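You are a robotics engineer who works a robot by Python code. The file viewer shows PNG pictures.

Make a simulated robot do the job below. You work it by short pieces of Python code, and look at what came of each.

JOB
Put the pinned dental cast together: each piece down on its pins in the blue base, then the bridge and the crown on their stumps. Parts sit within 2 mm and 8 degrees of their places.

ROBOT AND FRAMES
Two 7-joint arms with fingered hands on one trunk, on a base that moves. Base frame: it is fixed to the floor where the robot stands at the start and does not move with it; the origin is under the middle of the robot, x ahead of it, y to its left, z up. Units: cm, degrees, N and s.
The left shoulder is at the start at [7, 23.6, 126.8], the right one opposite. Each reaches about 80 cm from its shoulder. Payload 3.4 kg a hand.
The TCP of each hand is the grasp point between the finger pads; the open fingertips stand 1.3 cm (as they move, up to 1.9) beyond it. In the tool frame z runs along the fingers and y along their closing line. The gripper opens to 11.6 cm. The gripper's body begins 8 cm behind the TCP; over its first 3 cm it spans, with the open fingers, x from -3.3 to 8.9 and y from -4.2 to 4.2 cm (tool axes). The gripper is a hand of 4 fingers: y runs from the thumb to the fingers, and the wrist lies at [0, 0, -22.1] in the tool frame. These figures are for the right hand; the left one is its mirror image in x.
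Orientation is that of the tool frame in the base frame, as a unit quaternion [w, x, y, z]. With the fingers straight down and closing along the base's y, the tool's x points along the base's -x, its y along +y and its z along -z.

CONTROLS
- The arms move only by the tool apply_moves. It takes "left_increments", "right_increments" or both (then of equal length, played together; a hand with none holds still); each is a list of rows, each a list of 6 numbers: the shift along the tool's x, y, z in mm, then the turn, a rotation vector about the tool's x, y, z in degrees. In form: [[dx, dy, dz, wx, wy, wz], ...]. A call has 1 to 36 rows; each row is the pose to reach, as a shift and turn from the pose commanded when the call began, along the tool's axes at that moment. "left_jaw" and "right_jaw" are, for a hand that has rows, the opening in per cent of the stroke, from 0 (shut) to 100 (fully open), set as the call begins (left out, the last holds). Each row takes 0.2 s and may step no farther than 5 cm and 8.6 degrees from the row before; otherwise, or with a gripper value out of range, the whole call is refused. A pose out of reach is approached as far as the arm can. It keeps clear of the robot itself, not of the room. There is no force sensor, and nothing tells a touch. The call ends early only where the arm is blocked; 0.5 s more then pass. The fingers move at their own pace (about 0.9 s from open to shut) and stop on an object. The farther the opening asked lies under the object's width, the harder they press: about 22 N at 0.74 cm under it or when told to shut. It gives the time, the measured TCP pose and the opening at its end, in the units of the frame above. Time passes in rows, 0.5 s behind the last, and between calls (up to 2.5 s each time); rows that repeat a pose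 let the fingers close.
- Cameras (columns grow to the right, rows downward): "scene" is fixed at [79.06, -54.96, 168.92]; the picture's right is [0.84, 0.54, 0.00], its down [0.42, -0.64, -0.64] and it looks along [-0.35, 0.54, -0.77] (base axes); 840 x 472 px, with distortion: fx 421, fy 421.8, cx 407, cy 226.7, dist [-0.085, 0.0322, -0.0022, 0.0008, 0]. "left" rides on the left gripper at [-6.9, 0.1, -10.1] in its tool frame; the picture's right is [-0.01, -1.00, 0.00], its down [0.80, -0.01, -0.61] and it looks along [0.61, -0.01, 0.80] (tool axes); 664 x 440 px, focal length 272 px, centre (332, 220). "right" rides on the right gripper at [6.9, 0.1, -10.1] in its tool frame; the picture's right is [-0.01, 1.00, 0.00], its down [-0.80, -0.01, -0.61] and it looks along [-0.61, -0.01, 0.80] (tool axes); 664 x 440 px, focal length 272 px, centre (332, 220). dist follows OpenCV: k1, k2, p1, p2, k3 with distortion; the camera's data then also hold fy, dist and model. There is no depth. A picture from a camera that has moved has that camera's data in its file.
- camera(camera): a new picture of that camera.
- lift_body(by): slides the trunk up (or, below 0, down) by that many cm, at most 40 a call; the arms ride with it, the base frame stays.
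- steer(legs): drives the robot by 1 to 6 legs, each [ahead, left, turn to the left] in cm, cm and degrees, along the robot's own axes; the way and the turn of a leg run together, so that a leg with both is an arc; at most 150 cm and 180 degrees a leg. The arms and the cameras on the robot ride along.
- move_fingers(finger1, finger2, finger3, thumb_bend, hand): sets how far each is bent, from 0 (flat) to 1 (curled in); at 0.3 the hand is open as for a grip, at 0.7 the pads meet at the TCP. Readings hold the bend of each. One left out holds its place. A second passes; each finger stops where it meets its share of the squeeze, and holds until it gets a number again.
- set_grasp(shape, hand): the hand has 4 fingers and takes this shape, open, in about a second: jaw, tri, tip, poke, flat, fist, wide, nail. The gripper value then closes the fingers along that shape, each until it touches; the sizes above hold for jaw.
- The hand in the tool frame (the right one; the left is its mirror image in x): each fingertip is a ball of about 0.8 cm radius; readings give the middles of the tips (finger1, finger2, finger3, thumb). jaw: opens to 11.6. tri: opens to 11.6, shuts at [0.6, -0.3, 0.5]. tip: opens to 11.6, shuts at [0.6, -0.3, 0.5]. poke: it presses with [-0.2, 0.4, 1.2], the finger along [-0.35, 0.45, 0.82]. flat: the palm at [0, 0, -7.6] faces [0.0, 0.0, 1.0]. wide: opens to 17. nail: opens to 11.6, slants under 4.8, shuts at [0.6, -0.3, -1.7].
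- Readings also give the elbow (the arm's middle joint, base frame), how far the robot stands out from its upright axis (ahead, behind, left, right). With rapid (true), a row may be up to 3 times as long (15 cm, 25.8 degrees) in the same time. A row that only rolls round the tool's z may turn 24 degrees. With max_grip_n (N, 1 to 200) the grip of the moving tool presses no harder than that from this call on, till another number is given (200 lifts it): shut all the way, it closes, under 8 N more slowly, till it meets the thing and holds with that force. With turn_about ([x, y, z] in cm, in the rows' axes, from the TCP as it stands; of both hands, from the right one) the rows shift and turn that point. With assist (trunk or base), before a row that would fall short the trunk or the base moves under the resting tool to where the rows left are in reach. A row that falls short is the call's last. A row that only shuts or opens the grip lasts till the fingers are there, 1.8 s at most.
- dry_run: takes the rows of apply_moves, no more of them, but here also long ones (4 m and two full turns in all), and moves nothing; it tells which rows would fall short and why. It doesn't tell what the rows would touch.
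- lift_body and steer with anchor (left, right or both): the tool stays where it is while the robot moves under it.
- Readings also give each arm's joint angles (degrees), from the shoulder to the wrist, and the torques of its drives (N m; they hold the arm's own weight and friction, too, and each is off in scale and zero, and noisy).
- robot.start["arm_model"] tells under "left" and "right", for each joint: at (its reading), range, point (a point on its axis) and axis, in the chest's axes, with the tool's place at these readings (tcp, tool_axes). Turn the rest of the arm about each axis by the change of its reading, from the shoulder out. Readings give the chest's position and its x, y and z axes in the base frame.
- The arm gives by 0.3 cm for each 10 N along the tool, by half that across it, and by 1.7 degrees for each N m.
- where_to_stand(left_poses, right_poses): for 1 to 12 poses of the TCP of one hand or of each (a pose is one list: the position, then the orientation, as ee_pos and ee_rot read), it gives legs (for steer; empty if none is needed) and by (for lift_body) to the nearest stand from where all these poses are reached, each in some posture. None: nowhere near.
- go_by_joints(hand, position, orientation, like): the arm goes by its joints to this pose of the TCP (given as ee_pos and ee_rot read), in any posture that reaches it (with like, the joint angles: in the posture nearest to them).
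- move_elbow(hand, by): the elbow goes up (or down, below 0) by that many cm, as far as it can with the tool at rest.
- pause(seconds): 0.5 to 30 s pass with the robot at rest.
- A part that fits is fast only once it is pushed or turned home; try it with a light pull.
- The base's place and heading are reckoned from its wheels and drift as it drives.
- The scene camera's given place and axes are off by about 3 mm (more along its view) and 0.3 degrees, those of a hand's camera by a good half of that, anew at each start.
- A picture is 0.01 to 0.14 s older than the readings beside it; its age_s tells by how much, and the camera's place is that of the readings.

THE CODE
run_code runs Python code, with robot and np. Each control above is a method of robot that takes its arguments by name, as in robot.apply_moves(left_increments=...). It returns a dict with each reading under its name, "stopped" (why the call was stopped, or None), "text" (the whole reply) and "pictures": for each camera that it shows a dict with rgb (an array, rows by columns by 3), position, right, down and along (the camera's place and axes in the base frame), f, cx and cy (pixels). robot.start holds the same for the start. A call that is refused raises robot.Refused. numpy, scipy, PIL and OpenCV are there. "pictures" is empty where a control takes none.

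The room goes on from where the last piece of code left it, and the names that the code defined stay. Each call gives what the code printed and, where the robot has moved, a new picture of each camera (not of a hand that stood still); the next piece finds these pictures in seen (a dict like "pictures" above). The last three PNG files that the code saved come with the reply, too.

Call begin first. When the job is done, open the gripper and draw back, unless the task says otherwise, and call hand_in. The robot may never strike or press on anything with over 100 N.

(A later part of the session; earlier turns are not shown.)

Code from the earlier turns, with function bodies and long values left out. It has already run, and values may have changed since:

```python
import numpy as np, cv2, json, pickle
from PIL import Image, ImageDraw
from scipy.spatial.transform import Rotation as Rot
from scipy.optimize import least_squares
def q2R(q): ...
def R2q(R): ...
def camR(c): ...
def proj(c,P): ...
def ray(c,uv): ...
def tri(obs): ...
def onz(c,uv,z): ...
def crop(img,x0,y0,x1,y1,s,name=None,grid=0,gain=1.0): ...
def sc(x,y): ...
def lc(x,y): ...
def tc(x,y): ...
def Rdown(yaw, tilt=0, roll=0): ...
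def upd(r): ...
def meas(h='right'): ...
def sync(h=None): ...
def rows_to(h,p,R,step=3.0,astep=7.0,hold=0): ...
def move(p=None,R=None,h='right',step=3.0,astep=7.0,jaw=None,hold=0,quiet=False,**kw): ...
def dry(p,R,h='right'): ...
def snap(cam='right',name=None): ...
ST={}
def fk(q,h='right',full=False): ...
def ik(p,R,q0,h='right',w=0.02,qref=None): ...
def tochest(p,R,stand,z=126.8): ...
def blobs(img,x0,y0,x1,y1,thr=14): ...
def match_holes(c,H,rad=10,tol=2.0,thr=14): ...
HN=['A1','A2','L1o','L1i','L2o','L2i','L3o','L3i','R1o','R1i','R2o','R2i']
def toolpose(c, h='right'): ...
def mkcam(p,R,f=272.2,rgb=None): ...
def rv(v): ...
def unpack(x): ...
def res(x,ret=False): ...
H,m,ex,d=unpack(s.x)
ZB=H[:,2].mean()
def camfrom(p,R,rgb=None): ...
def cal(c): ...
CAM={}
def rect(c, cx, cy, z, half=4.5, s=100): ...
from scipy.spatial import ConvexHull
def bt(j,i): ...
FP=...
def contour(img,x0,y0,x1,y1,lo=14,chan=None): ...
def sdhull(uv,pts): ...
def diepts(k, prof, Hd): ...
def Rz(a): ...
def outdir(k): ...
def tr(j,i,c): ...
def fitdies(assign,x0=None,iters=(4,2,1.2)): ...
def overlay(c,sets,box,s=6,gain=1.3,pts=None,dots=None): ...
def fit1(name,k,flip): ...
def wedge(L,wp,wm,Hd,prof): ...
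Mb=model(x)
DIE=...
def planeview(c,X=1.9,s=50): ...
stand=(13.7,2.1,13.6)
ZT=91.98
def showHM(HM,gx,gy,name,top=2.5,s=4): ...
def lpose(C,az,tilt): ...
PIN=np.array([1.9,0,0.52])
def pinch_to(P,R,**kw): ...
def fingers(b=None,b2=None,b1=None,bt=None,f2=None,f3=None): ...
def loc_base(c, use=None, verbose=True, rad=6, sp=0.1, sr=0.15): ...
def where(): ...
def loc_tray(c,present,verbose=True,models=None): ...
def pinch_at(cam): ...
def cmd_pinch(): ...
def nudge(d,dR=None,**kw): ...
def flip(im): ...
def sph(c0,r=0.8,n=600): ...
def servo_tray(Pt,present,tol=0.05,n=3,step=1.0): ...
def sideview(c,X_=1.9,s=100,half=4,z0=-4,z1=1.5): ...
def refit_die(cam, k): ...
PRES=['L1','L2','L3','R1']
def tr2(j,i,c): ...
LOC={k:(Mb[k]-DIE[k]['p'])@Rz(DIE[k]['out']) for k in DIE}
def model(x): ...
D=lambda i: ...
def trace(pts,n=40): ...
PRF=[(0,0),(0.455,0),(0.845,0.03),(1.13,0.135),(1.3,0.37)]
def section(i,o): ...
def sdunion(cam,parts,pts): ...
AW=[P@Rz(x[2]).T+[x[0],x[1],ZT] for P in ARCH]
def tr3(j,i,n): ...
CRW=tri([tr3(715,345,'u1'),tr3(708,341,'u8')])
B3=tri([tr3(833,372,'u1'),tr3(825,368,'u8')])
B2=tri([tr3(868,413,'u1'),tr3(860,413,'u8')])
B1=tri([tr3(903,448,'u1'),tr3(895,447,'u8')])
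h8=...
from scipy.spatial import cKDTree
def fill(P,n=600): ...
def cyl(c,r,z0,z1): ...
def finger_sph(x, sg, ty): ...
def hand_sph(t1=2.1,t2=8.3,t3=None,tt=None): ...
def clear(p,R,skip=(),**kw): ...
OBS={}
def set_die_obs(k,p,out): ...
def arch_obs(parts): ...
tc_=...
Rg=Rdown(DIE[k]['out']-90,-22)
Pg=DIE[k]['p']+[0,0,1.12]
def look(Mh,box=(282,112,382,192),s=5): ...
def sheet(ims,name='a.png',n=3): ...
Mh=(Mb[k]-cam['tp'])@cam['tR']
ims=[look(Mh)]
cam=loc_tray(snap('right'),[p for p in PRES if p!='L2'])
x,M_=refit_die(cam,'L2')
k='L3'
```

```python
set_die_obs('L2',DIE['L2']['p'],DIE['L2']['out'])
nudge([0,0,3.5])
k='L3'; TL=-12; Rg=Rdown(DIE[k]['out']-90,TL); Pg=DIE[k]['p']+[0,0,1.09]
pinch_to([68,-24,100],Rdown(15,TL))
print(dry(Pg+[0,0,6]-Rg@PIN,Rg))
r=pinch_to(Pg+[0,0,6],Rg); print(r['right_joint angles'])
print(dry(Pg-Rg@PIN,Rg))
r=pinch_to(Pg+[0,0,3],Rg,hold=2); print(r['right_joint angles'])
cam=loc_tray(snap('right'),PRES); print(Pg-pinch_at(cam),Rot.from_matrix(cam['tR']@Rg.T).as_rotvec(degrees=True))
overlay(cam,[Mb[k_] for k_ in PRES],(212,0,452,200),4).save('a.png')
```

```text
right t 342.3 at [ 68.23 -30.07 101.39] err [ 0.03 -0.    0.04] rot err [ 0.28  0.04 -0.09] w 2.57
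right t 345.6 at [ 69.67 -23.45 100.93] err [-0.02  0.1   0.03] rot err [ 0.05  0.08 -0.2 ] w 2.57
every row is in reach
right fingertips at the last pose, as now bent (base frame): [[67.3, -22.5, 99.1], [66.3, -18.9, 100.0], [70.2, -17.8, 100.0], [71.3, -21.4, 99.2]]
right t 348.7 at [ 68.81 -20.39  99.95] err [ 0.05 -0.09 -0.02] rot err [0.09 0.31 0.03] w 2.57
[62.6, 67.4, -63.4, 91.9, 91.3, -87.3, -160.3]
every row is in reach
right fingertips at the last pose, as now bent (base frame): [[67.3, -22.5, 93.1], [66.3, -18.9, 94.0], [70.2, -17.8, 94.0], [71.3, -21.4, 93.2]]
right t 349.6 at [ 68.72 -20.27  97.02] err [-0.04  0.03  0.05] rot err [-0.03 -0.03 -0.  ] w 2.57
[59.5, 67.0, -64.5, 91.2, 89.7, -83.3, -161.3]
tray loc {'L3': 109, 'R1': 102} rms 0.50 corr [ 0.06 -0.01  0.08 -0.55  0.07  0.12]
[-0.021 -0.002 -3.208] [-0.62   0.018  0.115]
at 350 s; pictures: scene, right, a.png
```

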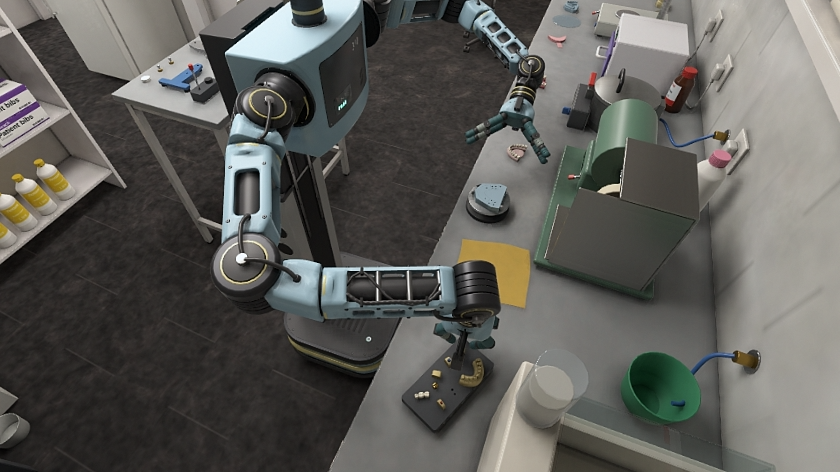

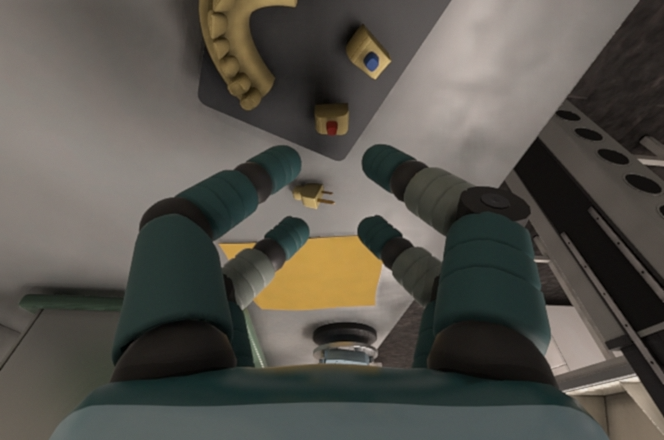

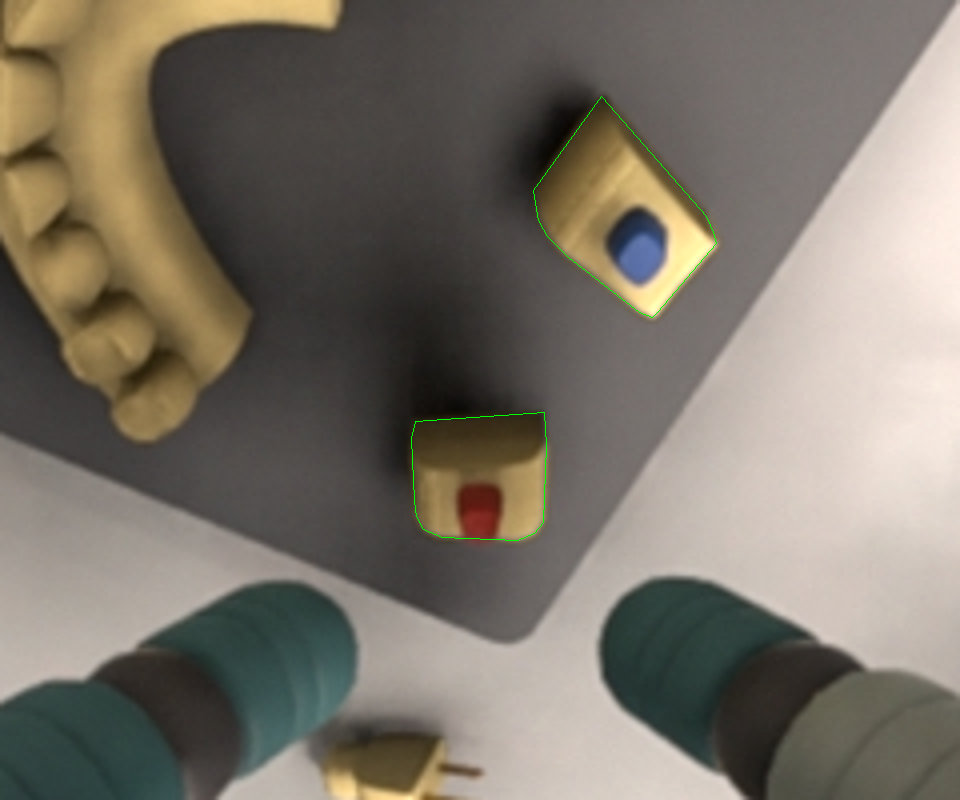

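```python
h9=r'''
def rob(e): return np.sign(e)*np.sqrt(2*(np.sqrt(1+e*e)-1))
def loc_tray(c,present,verbose=True,models=None):
    models=models or Mb
    p0,R0=toolpose(c); ct=contour(c['rgb'],150,2,520,340); x=np.zeros(6)
    mk=lambda x: camfrom(p0+x[:3],rv(x[3:])@R0,c['rgb'])
    for tol in (5,2.5,1.2):
        sel={}
        for k in present:
            if (((models[k]-mk(x)['position'])@camR(mk(x)))[:,2]<2).any(): continue
            sd,nn=sdhull(proj(mk(x),models[k]),ct); ok=(np.abs(sd)<tol)&((nn*ct[:,2:]).sum(1)>0.9)
            if ok.sum()>5: sel[k]=ct[ok]
        f=lambda x: np.concatenate([0.3*rob(sdhull(proj(mk(x),models[k]),p)[0]/0.4) for k,p in sel.items()]+[x[:3]/0.06,x[3:]/0.09])
        s=least_squares(f,x,max_nfev=20,x_scale=.1); x=s.x
    if verbose: print('tray loc',{k:len(v) for k,v in sel.items()},'corr',x.round(2))
    return mk(x)
'''
open('h9.py','w').write(h9); exec(h9)
cam=servo_tray(Pg+[0,0,0.5],PRES,tol=0.08,n=2)
cam=servo_tray(Pg,PRES,tol=0.04,n=4,step=0.25)
print(cmd_pinch()-Pg,ST['right_fingertips'])
Mh=(Mb[k]-cam['tp'])@cam['tR']; ims=[look(Mh)]
HELD=dict(k=k,p=(DIE[k]['p']-cam['tp'])@cam['tR'],R=cam['tR'].T@Rz(DIE[k]['out']))
move(jaw=5,hold=8,max_grip_n=8); ims.append(look(Mh))
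nudge([0,0,0.5],step=0.2,hold=1); ims.append(look(Mh))
sheet(ims)
```

```text
err [-0.005 -0.016 -2.623]
 err [-0.068 -0.047 -0.019]
 err [-0.069 -0.048 -0.514]
 err [ 0.045 -0.019  0.04 ]
 err [-0.065 -0.021  0.029]
 err [ 0.02   0.045 -0.011]
 final err [-0.034 -0.016  0.049]
[-0.074 -0.06  -0.08 ] [[1.9, 1.96, 0.52], [-1.88, 1.94, 0.37], [-1.88, -2.0, 0.44], [1.96, -2.16, 0.39]]
t 354.0 w 2.57 [1.9  1.96 0.52] [ 1.96 -2.16  0.39] 1.94 -2.0
right t 356.4 at [ 68.77 -20.34  93.85] err [ 0.08  0.02 -0.04] rot err [-0.1  -0.12 -0.01] w 1.09
t 356.4 w 1.09 [1.89 1.41 0.43] [ 1.89 -1.29  0.41] 0.59 -0.7
right t 357.5 at [ 68.75 -20.38  94.37] err [ 0.06 -0.02 -0.02] rot err [-0.24 -0.3  -0.02] w 1.09
t 357.5 w 1.09 [1.89 1.41 0.43] [ 1.89 -1.29  0.41] 0.59 -0.7
at 358 s; pictures: scene, right, a.png
```

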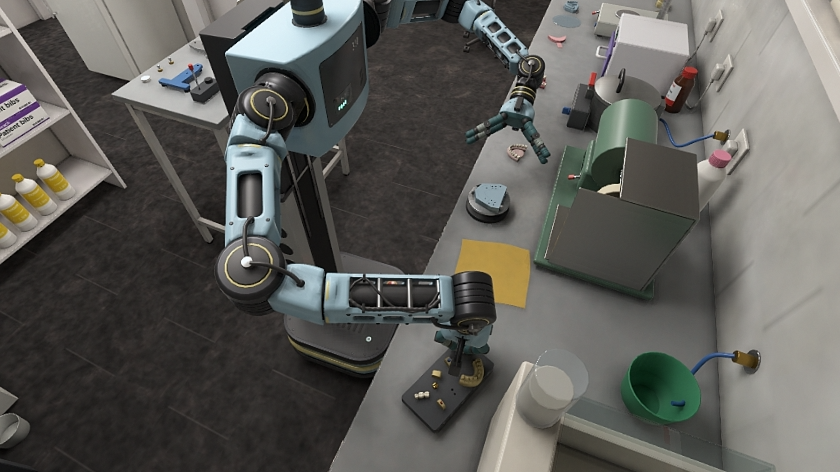

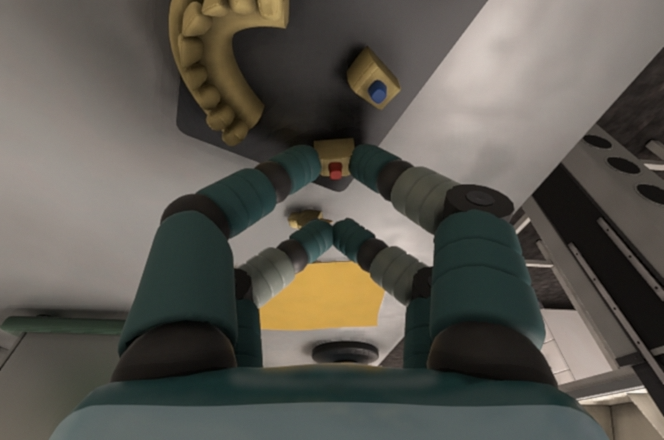

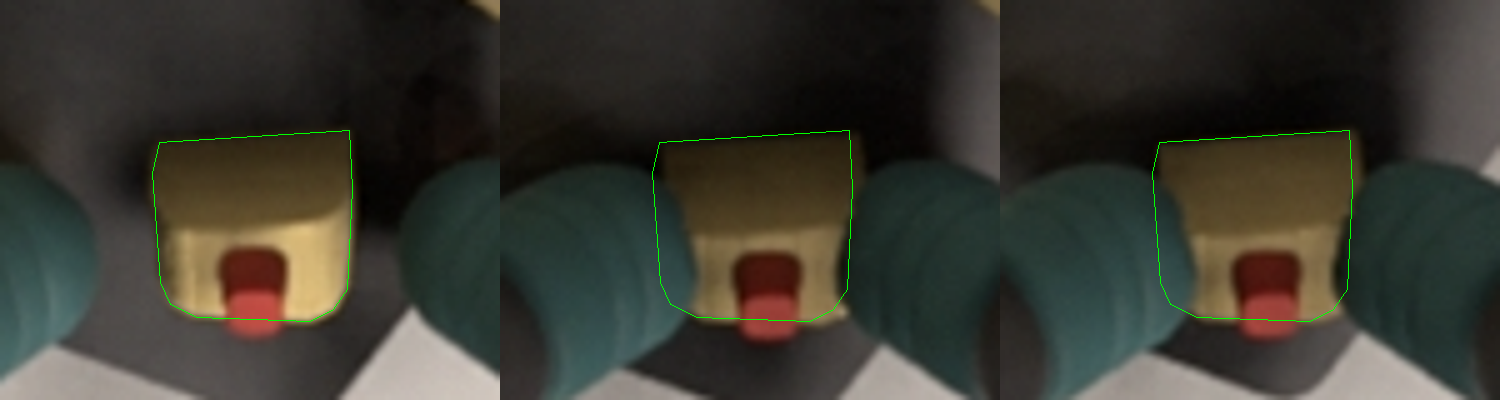

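```python
nudge([0,0,1.2],step=0.3,hold=1); ims=[look(Mh)]
PRES.remove('L3'); OBS.pop('L3'); OBS['R2']=fill(cyl([68.6,-15],1.9,90,92.2))
def left_obs(p=None,R=None):
    if p is None: p,R=meas('left')
    S=hand_sph(t1=9.2,t2=9.2); S[:,0]*=-1
    OBS['left']=np.vstack([sph(s[:3]@R.T+p,s[3],40) for s in S])
left_obs()
Rp=Rdown(outdir(k)-90,TL); Pp=np.r_[np.mean(FP[k],0),ZB+1.06]
for d_ in ([0,-6,4],[0,0,3],[0,0,0]): print(clear(Pp+d_-Rp@PIN,Rp,t1=1.35,t2=.7))
nudge([0,0,2],step=1)
pinch_to([65,-8,97],Rdown(50,TL),step=1.5,astep=4); ims.append(look(Mh))
pinch_to([61,3,99.5],Rp,step=1.5,astep=4)
pinch_to(Pp+[0,-6,3.2],Rp,step=1.5); pinch_to(Pp+[0,0,2.5],Rp,step=1,hold=3); ims.append(look(Mh))
sheet(ims)
cl=snap('left','L3_hl'); flip(crop(cl['rgb'],300,25,400,125,8,gain=1.2)).save('b.png')
```

```text
right t 358.9 at [ 68.68 -20.29  95.58] err [-0.01  0.07 -0.01] rot err [-0.17 -0.22  0.05] w 1.1
t 358.9 w 1.1 [1.89 1.41 0.43] [ 1.89 -1.29  0.41] 0.59 -0.7
{}
{}
{'stand': 1.55, 'base': -0.0, 'left': 1.85}
right t 359.8 at [ 68.76 -20.36  97.61] err [ 0.07 -0.    0.02] rot err [-0.24 -0.3  -0.02] w 1.09
right t 363.3 at [66.24 -6.49 97.96] err [0.11 0.17 0.06] rot err [-0.11 -0.09  0.07] w 1.07
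t 363.3 w 1.07 [1.89 1.41 0.43] [ 1.89 -1.29  0.41] 0.59 -0.7
right t 365.7 at [ 62.7    3.65 100.58] err [0.01 0.18 0.18] rot err [ 0.03 -0.28  0.07] w 1.07
right t 368.7 at [ 59.82  13.84 100.2 ] err [ 0.16  0.03 -0.13] rot err [ 0.14 -0.27  0.08] w 1.07
right t 370.7 at [59.85 19.85 99.65] err [0.19 0.04 0.02] rot err [ 0.03 -0.28  0.07] w 0.98
t 370.7 w 0.98 [1.8  1.15 0.46] [ 1.89 -1.32  0.47] 0.59 -0.7
at 371 s; pictures: scene, right, a.png, b.png
```

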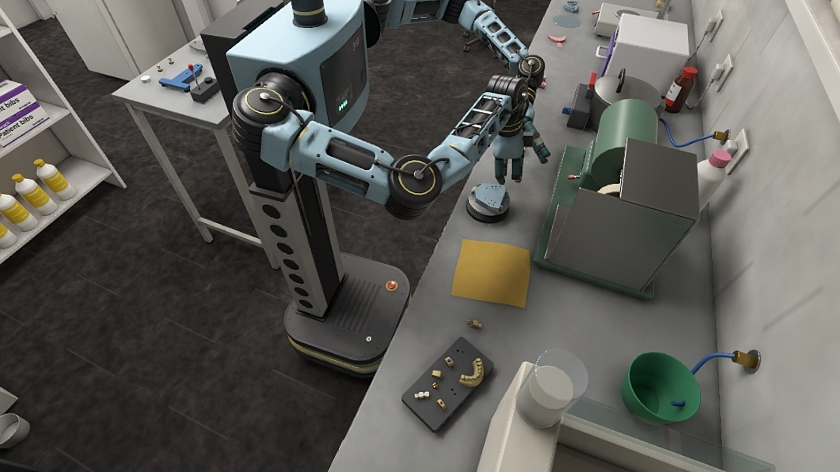

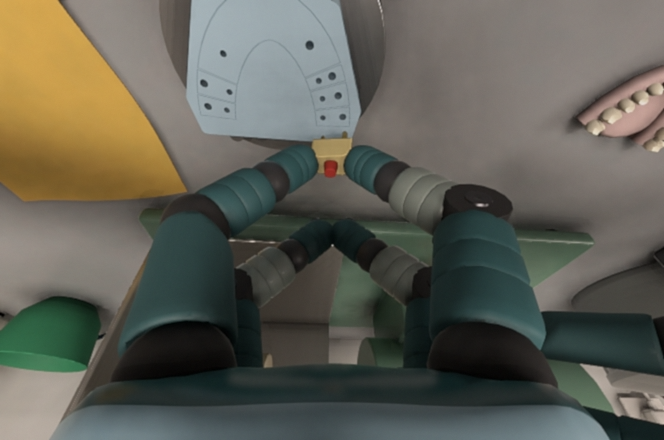

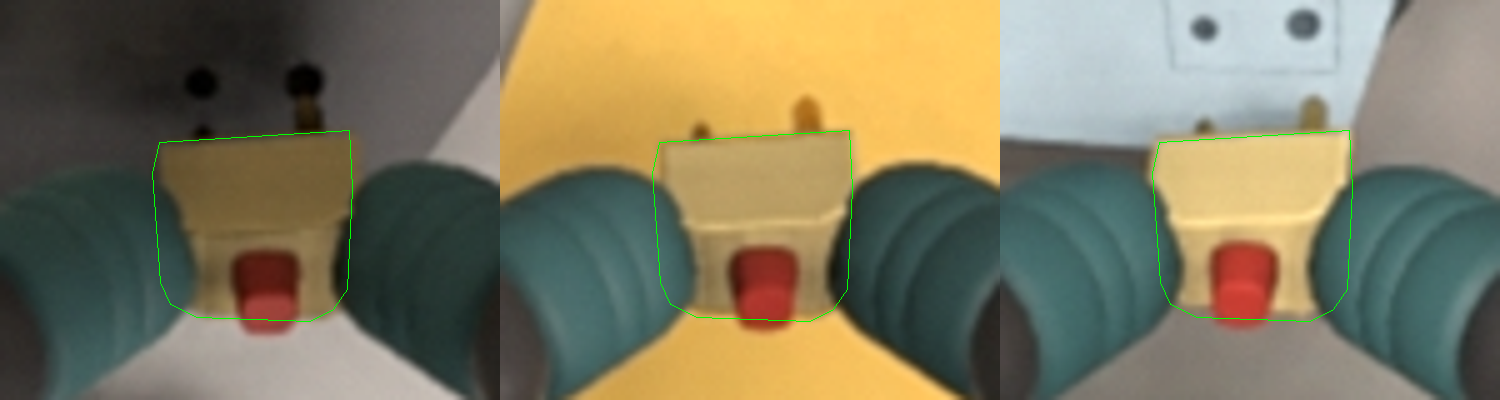

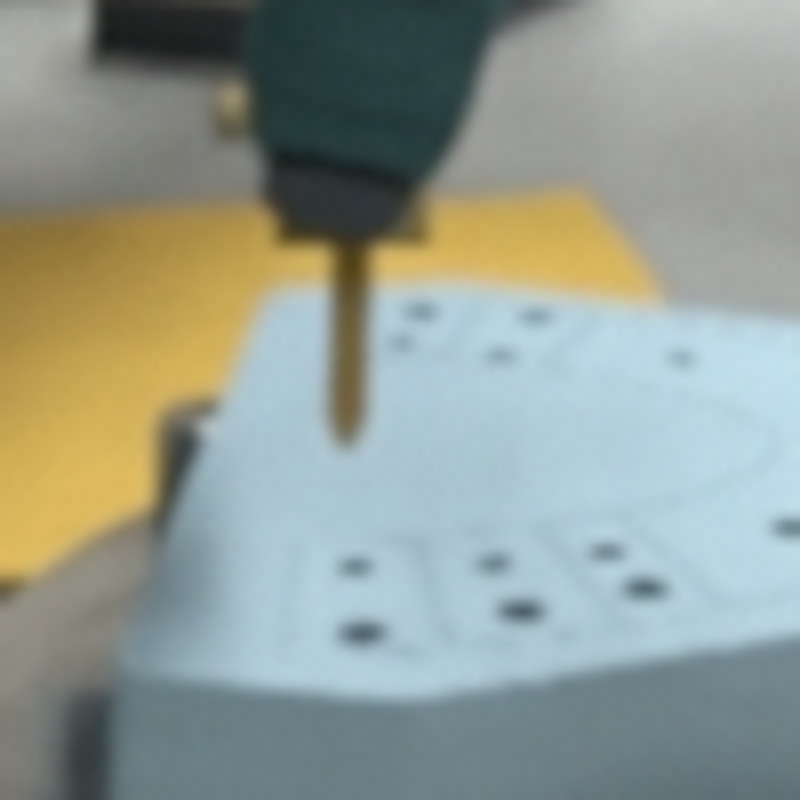

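```python
cr=snap('right','L3_hr'); camr=loc_base(cr); caml=loc_base(cl)
def zoom(c,u,v,hw,hh,s,gain=1.0,grid=5):
    im=crop(c['rgb'],u-hw,v-hh,u+hw,v+hh,s,gain=gain,grid=grid); return im
a=zoom(cr,332,152,30,30,13); b=zoom(cl,356,85,22,30,13,1.2)
im=Image.new('RGB',(780+572,780)); im.paste(a,(0,0)); im.paste(b,(780,0)); im.save('a.png')
```

```text
right holes 12 rms 0.08 corr [ 0.02 -0.06 -0.04 -0.05  0.35 -0.17]
left holes 12 rms 0.07 corr [ 0.06  0.33 -0.01 -0.14 -0.12  0.14]
at 371 s; pictures: a.png
```

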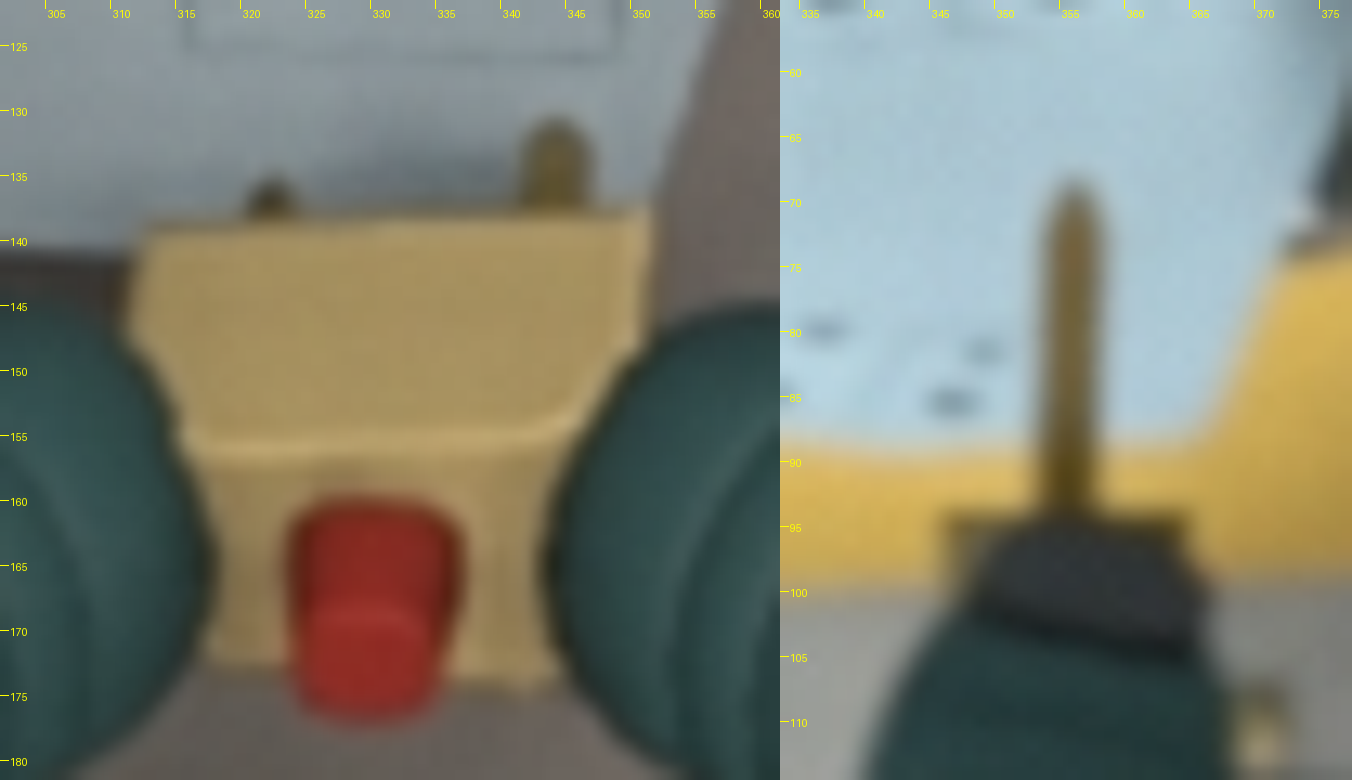

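```python
h10=r'''
LL,LS=1.22,0.85
def dieframe(k): return np.r_[np.mean(FP[k],0),ZB],Rz(outdir(k))
def feats(k):
    p,R=dieframe(k); o=(H[HN.index(k+'o')]-p)@R; i=(H[HN.index(k+'i')]-p)@R
    F=dict(ltip=o-[0,0,LL],stip=i-[0,0,LS],lroot=o,sroot=i,top=np.array([0,0,1.75]))
    f=(np.c_[np.array(FP[k]),np.full(4,ZB)]-p)@R
    for q in f:
        front=(q@R.T)[0]<(f[np.sign(f[:,0])==np.sign(q[0])]@R.T)[:,0].mean()
        F[('o' if q[0]>0 else 'i')+('f' if front else 'b')]=q*[1,0.96,1]
    return F
def fitpose(F,obs,p0,R0,sp=0.3,sr=10,verbose=True):
    # obs: (camera, feature, u, v, sigma); u or v may be None
    def f(x):
        o=[]
        for cam,n,u,v,sg in obs:
            uv=proj(cam,p0+x[:3]+rv(x[3:])@R0@(F[n] if isinstance(n,str) else np.array(n)))[0]
            o+=[0 if u is None else (uv[0]-u)/sg,0 if v is None else (uv[1]-v)/sg]
        return np.r_[o,x[:3]/sp,x[3:]/sr]
    s=least_squares(f,np.zeros(6),x_scale=[.1]*3+[3]*3)
    if verbose: print('res px',(s.fun[:-6].reshape(-1,2)*np.array([o[4] for o in obs])[:,None]).round(1).tolist(),'sd',np.sqrt(np.diag(np.linalg.inv(s.jac.T@s.jac))).round(2))
    return p0+s.x[:3],rv(s.x[3:])@R0
def report(k,p,R):
    F=feats(k); pt,Rt=dieframe(k)
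    print('rot err (die axes: about outward, about row, about up)',Rot.from_matrix(Rt.T@R).as_rotvec(degrees=True).round(1),'long tip-hole',(p+R@F['ltip']-H[HN.index(k+'o')]).round(3),'short tip-hole',(p+R@F['stip']-H[HN.index(k+'i')]).round(3),'origin',(p-pt).round(3))
def wire(cam,k,p,R,box,s,gain=1.0,holes=True,grid=0):
    im=crop(cam['rgb'],*box,s,gain=gain,grid=grid); dr=ImageDraw.Draw(im); o=np.array([max(0,int(box[0])),max(0,int(box[1]))]); F=feats(k)
    P=lambda X:[tuple(a) for a in (proj(cam,np.array(X)@R.T+p)-o+.5)*s]
    dr.line(P([F[n] for n in('of','ob','ib','if','of')]),fill=(0,255,0)); dr.line(P([F['lroot'],F['ltip']]),fill=(255,0,0)); dr.line(P([F['sroot'],F['stip']]),fill=(255,0,255))
    for a,b in(('of','if'),('ob','ib')):
        u=(F[a]-F[b])/np.linalg.norm(F[a]-F[b]); dr.line(P([F[a]-u*i+[0,0,z] for z,i in PRF]+[F[b]+u*i+[0,0,z] for z,i in PRF[::-1]]),fill=(0,255,0))
    dr.line(P([[0,0,1.3],F['top']]),fill=(255,255,255))
    if holes:
        for n,r in((k+'o',.15),(k+'i',.115)):
            c=cyl(H[HN.index(n)],r,ZB,ZB)[::2]; dr.line([tuple(a) for a in (proj(cam,np.vstack([c,c[:1]]))-o+.5)*s],fill=(0,255,255))
    return im
def side(*ims,name='a.png'):
    im=Image.new('RGB',(sum(a.size[0] for a in ims),max(a.size[1] for a in ims))); x=0
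    for a in ims: im.paste(a,(x,0)); x+=a.size[0]
    im.save(name)
def held_world(camr): return camr['tp']+camr['tR']@HELD['p'],camr['tR']@HELD['R']
def set_held(camr,p,R): HELD['p']=(p-camr['tp'])@camr['tR']; HELD['R']=camr['tR'].T@R
'''
open('h10.py','w').write(h10); exec(h10)
F=feats(k); print(F)
p0,R0=held_world(camr); report(k,p0,R0)
obs=[(camr,'ltip',344.3,131.4,.4),(camr,'stip',322.4,135.8,.4),(camr,'top',329.5,172.6,.5),(camr,'if',312.5,139.3,.5),(camr,'of',351.8,137.8,.5),
     (caml,'ltip',356.2,68.3,.3),(caml,'lroot',355.4,None,.3),(caml,'of',346,93.8,.6),(caml,'ob',365,93.8,.6)]
p,R=fitpose(F,obs,p0,R0); report(k,p,R); set_held(camr,p,R)
side(wire(camr,k,p,R,(302,105,362,182),10),wire(caml,k,p,R,(330,38,380,115),10,1.2))
```

```text
{'ltip': array([ 0.524,  0.024, -1.22 ]), 'stip': array([-0.481, -0.012, -0.85 ]), 'lroot': array([0.524, 0.024, 0.   ]), 'sroot': array([-0.481, -0.012,  0.   ]), 'top': array([0.  , 0.  , 1.75]), 'ib': array([-0.844, -0.439,  0.   ]), 'ob': array([ 0.854, -0.52 ,  0.   ]), 'of': array([0.8 , 0.52, 0.  ]), 'if': array([-0.81 ,  0.439,  0.   ])}
rot err (die axes: about outward, about row, about up) [-0.1 -0.1 -0.1] long tip-hole [0.121 0.029 1.268] short tip-hole [0.12  0.028 1.636] origin [0.12  0.027 2.487]
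res px [[0.1, 0.1], [0.5, 0.5], [0.1, -0.2], [1.0, -1.0], [-1.7, -0.7], [-0.3, 0.9], [0.3, 0.0], [0.4, -0.8], [0.9, -1.8]] sd [0.01 0.01 0.01 0.48 0.5  0.84]
rot err (die axes: about outward, about row, about up) [ 0.8 -3.4  0.5] long tip-hole [0.092 0.092 1.203] short tip-hole [0.111 0.076 1.511] origin [0.132 0.028 2.388]
at 371 s; pictures: a.png
```

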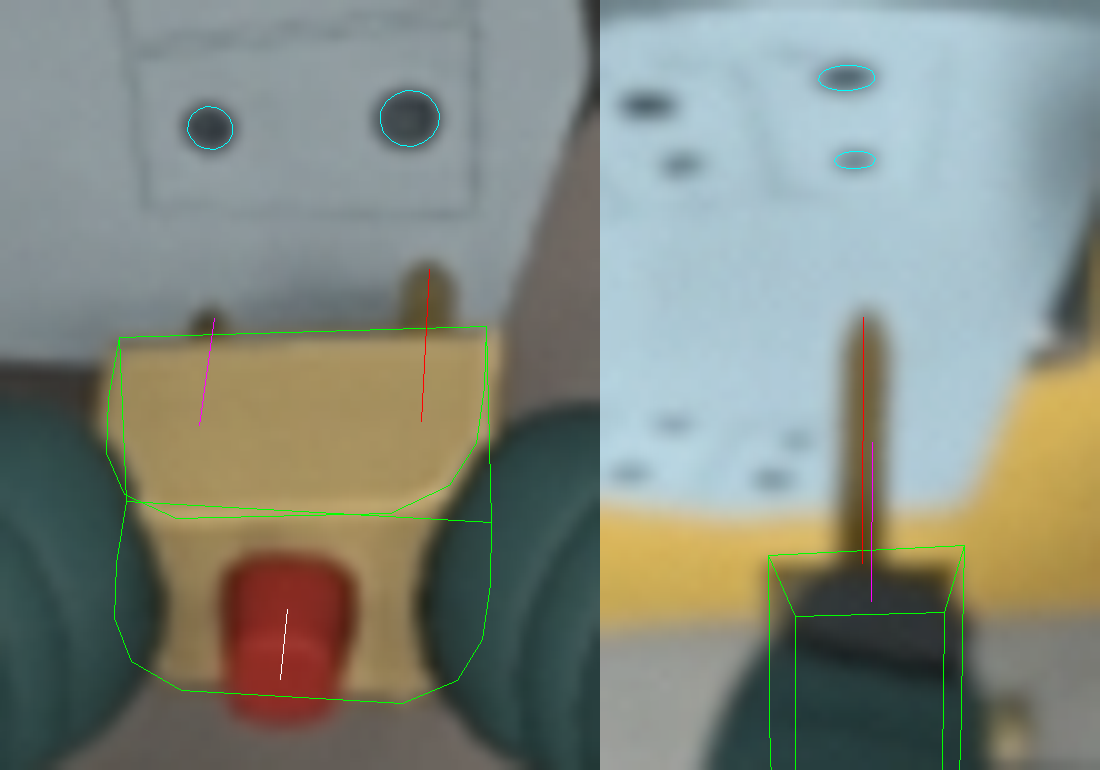

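```python
LL,LS=1.32,0.92
F=feats(k); obs=[o for o in obs if not(o[0] is camr and o[1]=='of')]+[(camr,'of',None,137.8,.5)]
p,R=fitpose(F,obs,p0,R0); report(k,p,R); set_held(camr,p,R)
def aim(k,p,R,h,rot=True,off=(0,0,0),go=True,**kw):
    # move so that the die is upright with its origin h above its place
    pt,Rt=dieframe(k); dR=Rt@R.T if rot else np.eye(3)
    tip=p+R@feats(k)['ltip']; tgt=H[HN.index(k+'o')]+[0,0,h-LL]+np.array(off)
    pc=camr['tp']+camr['tR']@PIN
    d=tgt+dR@(pc-tip)-pc
    print('shift',d.round(3),'turn',Rot.from_matrix(dR).as_rotvec(degrees=True).round(1))
    if go: nudge(d,dR,quiet=True,**kw)
def both(k,use=None,usel=None,s=10):
    global camr,caml,cr,cl
    cr=snap('right'); cl=snap('left'); camr=loc_base(cr,use); caml=loc_base(cl,usel or use)
    p,R=held_world(camr); report(k,p,R); print('w',ST['right_grip_width'],cr['right_tips'][0],cr['right_tips'][3])
    ur=proj(camr,p)[0].astype(int); ul=proj(caml,p)[0].astype(int)
    br=(ur[0]-30,ur[1]-35,ur[0]+30,ur[1]+35); bl=(ul[0]-22,ul[1]-40,ul[0]+22,ul[1]+30)
    side(crop(cr['rgb'],*br,12,grid=5),crop(cl['rgb'],*bl,12,grid=5,gain=1.2),name='a.png')
    side(wire(camr,k,p,R,br,9),wire(caml,k,p,R,bl,9,1.2),name='b.png')
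    return p,R
aim(k,p,R,LL+0.25,step=0.5,hold=2)
USE=[h for h in HN if h[:2]!='L3']
p,R=both(k,USE)
```

```text
res px [[-0.2, -0.2], [0.2, 0.5], [-0.2, -0.0], [0.4, -0.5], [-0.1, 0.2], [0.1, 0.0], [0.1, 0.2], [0.6, -0.4], [0.0, -0.4]] sd [0.01 0.01 0.01 0.46 0.48 0.87]
rot err (die axes: about outward, about row, about up) [-0.3 -3.2  0.8] long tip-hole [0.107 0.078 1.158] short tip-hole [0.123 0.062 1.501] origin [0.127 0.008 2.447]
shift [-0.137  0.053 -0.877] turn [-3.2 -0.6 -0.8]
right holes ['A1', 'A2', 'L1o', 'L1i', 'L2o', 'L2i', 'R1o', 'R1i', 'R2o', 'R2i'] rms 0.13 corr [ 0.09  0.05 -0.02 -0.15  0.21 -0.07]
left holes ['A1', 'A2', 'L1o', 'L1i', 'L2o', 'L2i', 'R1o', 'R1i'] rms 0.08 corr [ 0.1   0.32 -0.04 -0.24  0.04  0.13]
rot err (die axes: about outward, about row, about up) [-0.  -0.1 -0.1] long tip-hole [0.021 0.086 0.227] short tip-hole [0.02  0.085 0.626] origin [0.02  0.084 1.547]
w 0.94 [1.86 1.26 0.39] [ 1.89 -1.32  0.47]
at 372 s; pictures: scene, right, a.png, b.png
```

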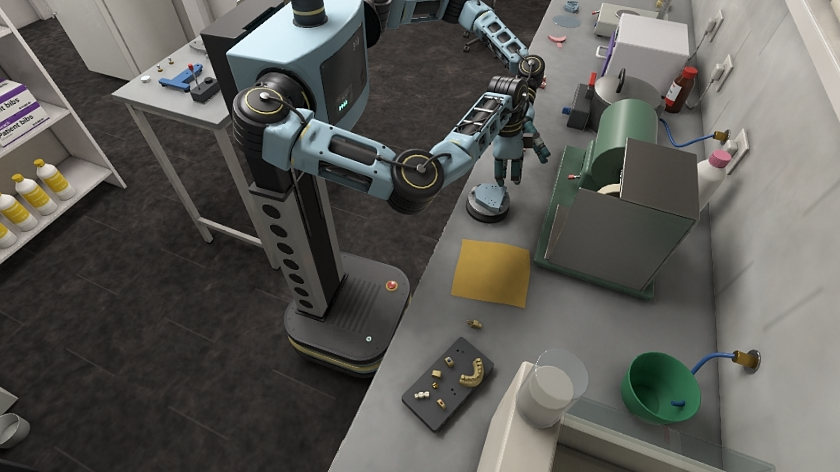

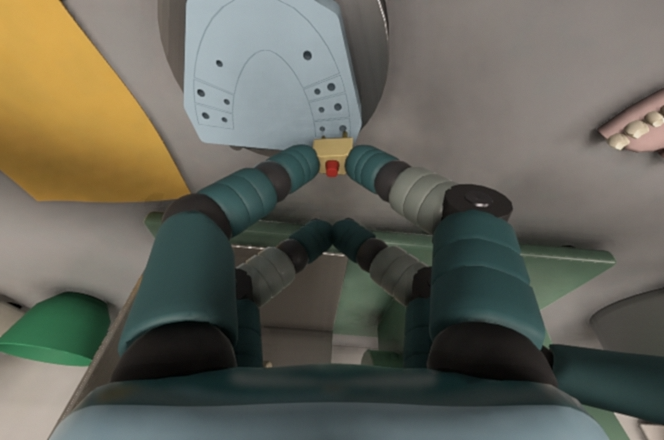

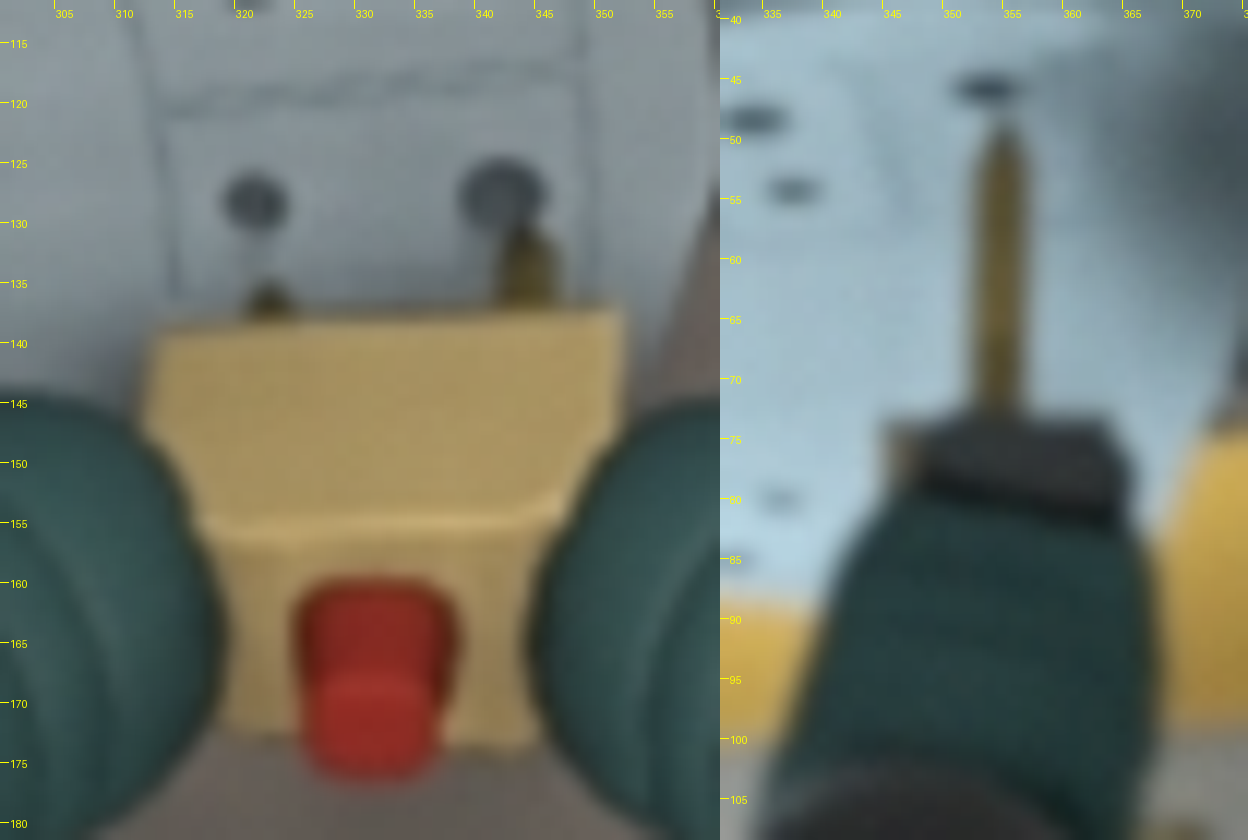

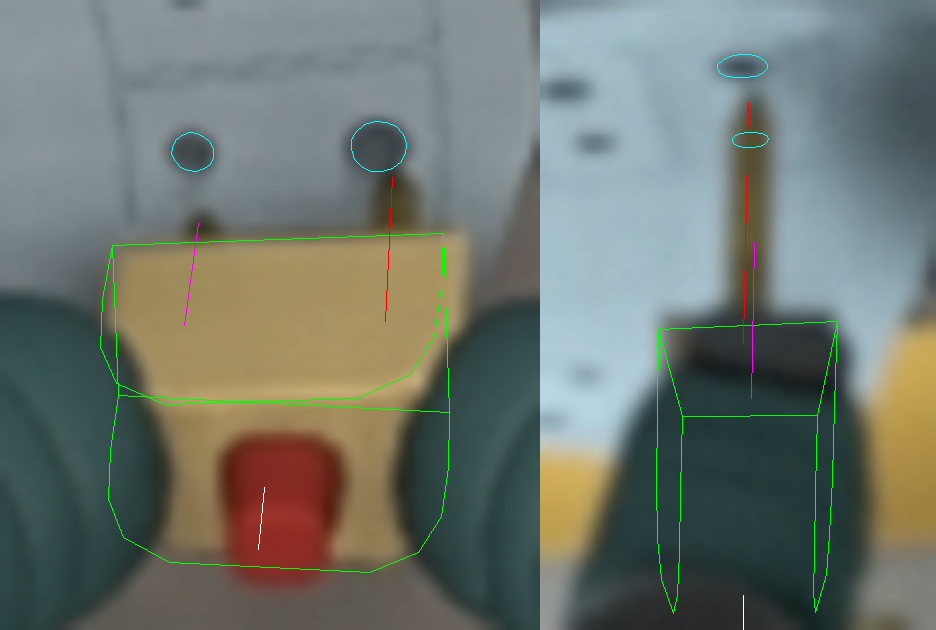

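```python
obs=[(camr,'ltip',344.2,131.0,.4),(camr,'stip',322.9,135.5,.4),(camr,'top',331.4,172.3,.5),(camr,'if',313.7,139.0,.5),(camr,'of',None,137.3,.5),
     (caml,'ltip',355.2,48.7,.3),(caml,'lroot',354.6,None,.3),(caml,'of',345.3,73.5,.6)]
p,R=fitpose(F,obs,p,R); report(k,p,R); set_held(camr,p,R)
aim(k,p,R,LL+0.10,rot=False,step=0.2,hold=1)
p,R=both(k,USE)
```

```text
res px [[-0.1, -0.1], [-0.0, 0.5], [-0.1, 0.1], [0.3, -0.4], [0.0, 0.0], [-0.1, -0.0], [0.1, 0.0], [-0.0, 0.0]] sd [0.01 0.01 0.01 0.47 0.48 0.89]
rot err (die axes: about outward, about row, about up) [ 0.3  1.4 -1.2] long tip-hole [0.038 0.092 0.169] short tip-hole [0.018 0.096 0.593] origin [0.026 0.122 1.502]
shift [-0.038 -0.092 -0.069] turn [0. 0. 0.]
right holes ['A1', 'A2', 'L1o', 'L1i', 'L2o', 'L2i', 'R1o', 'R1i', 'R2o', 'R2i'] rms 0.13 corr [ 0.   -0.    0.03 -0.12  0.15 -0.03]
left holes ['A1', 'A2', 'L1o', 'L1i', 'L2o', 'L2i', 'R1o', 'R1i'] rms 0.10 corr [ 0.06  0.31 -0.02 -0.17 -0.03  0.22]
rot err (die axes: about outward, about row, about up) [ 0.2  1.3 -1.2] long tip-hole [0.021 0.025 0.112] short tip-hole [0.    0.028 0.535] origin [0.007 0.052 1.443]
w 0.94 [1.86 1.26 0.39] [ 1.89 -1.32  0.47]
at 372 s; pictures: scene, a.png, b.png
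```

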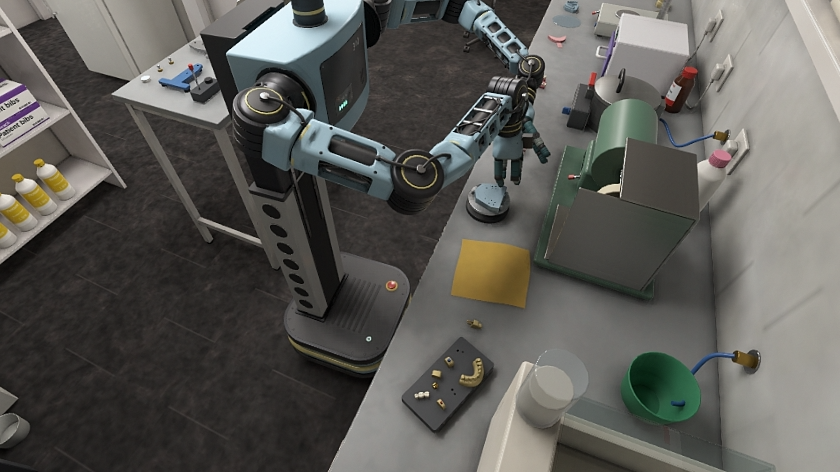

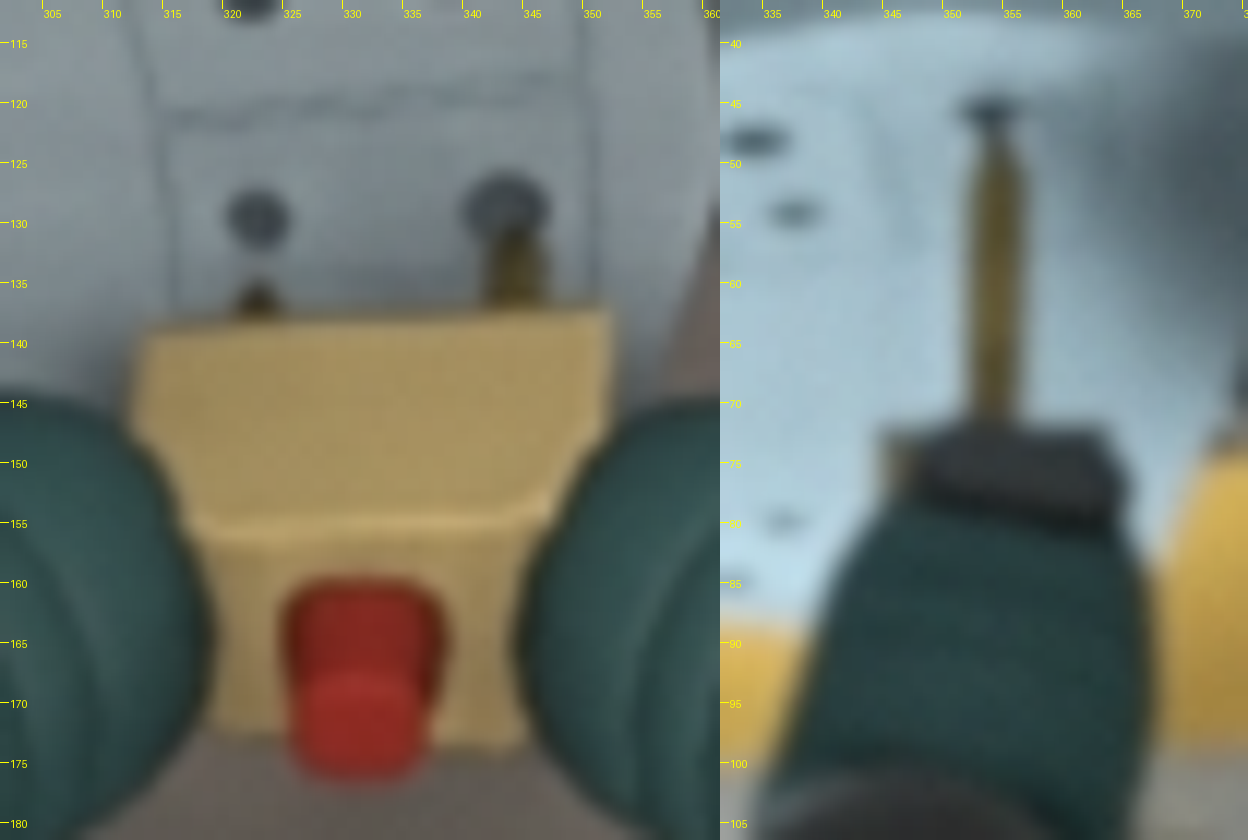

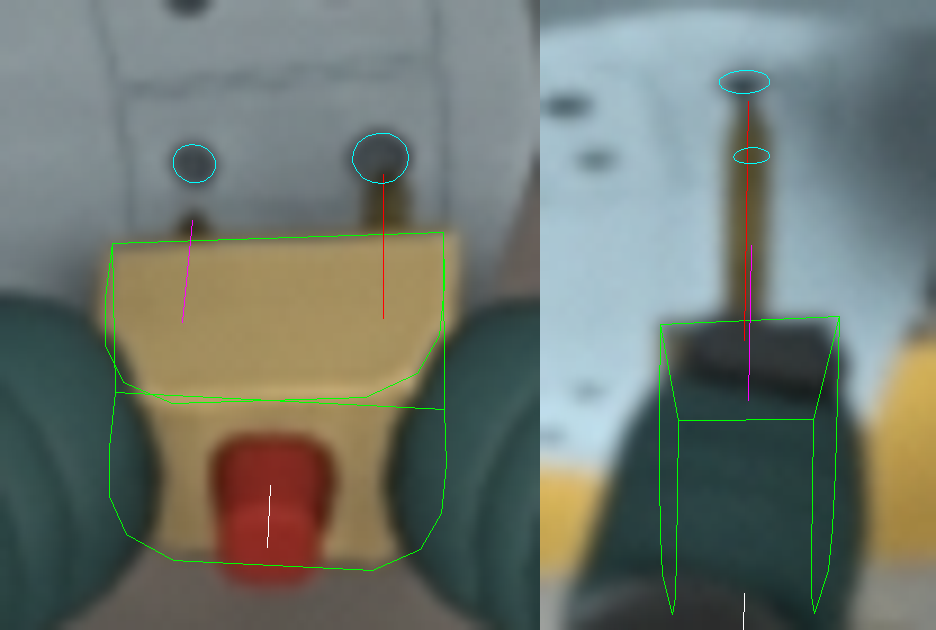

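```python
nudge([-0.02,-0.03,-0.40],step=0.14,hold=1,quiet=True)
p,R=both(k,USE)
```

```text
right holes ['A1', 'A2', 'L1o', 'L1i', 'L2o', 'L2i', 'R1o', 'R1i', 'R2o', 'R2i'] rms 0.15 corr [ 0.02 -0.01 -0.04 -0.14  0.04 -0.07]
left holes ['A1', 'A2', 'L1o', 'L1i', 'L2o', 'L2i', 'R1i'] rms 0.13 corr [ 0.2   0.26 -0.08 -0.27  0.14 -0.17]
rot err (die axes: about outward, about row, about up) [ 0.1  1.4 -1.2] long tip-hole [-0.049  0.018 -0.28 ] short tip-hole [-0.071  0.021  0.143] origin [-0.065  0.046  1.052]
w 0.94 [1.86 1.26 0.39] [ 1.89 -1.32  0.47]
at 373 s; pictures: scene, right, a.png, b.png
```

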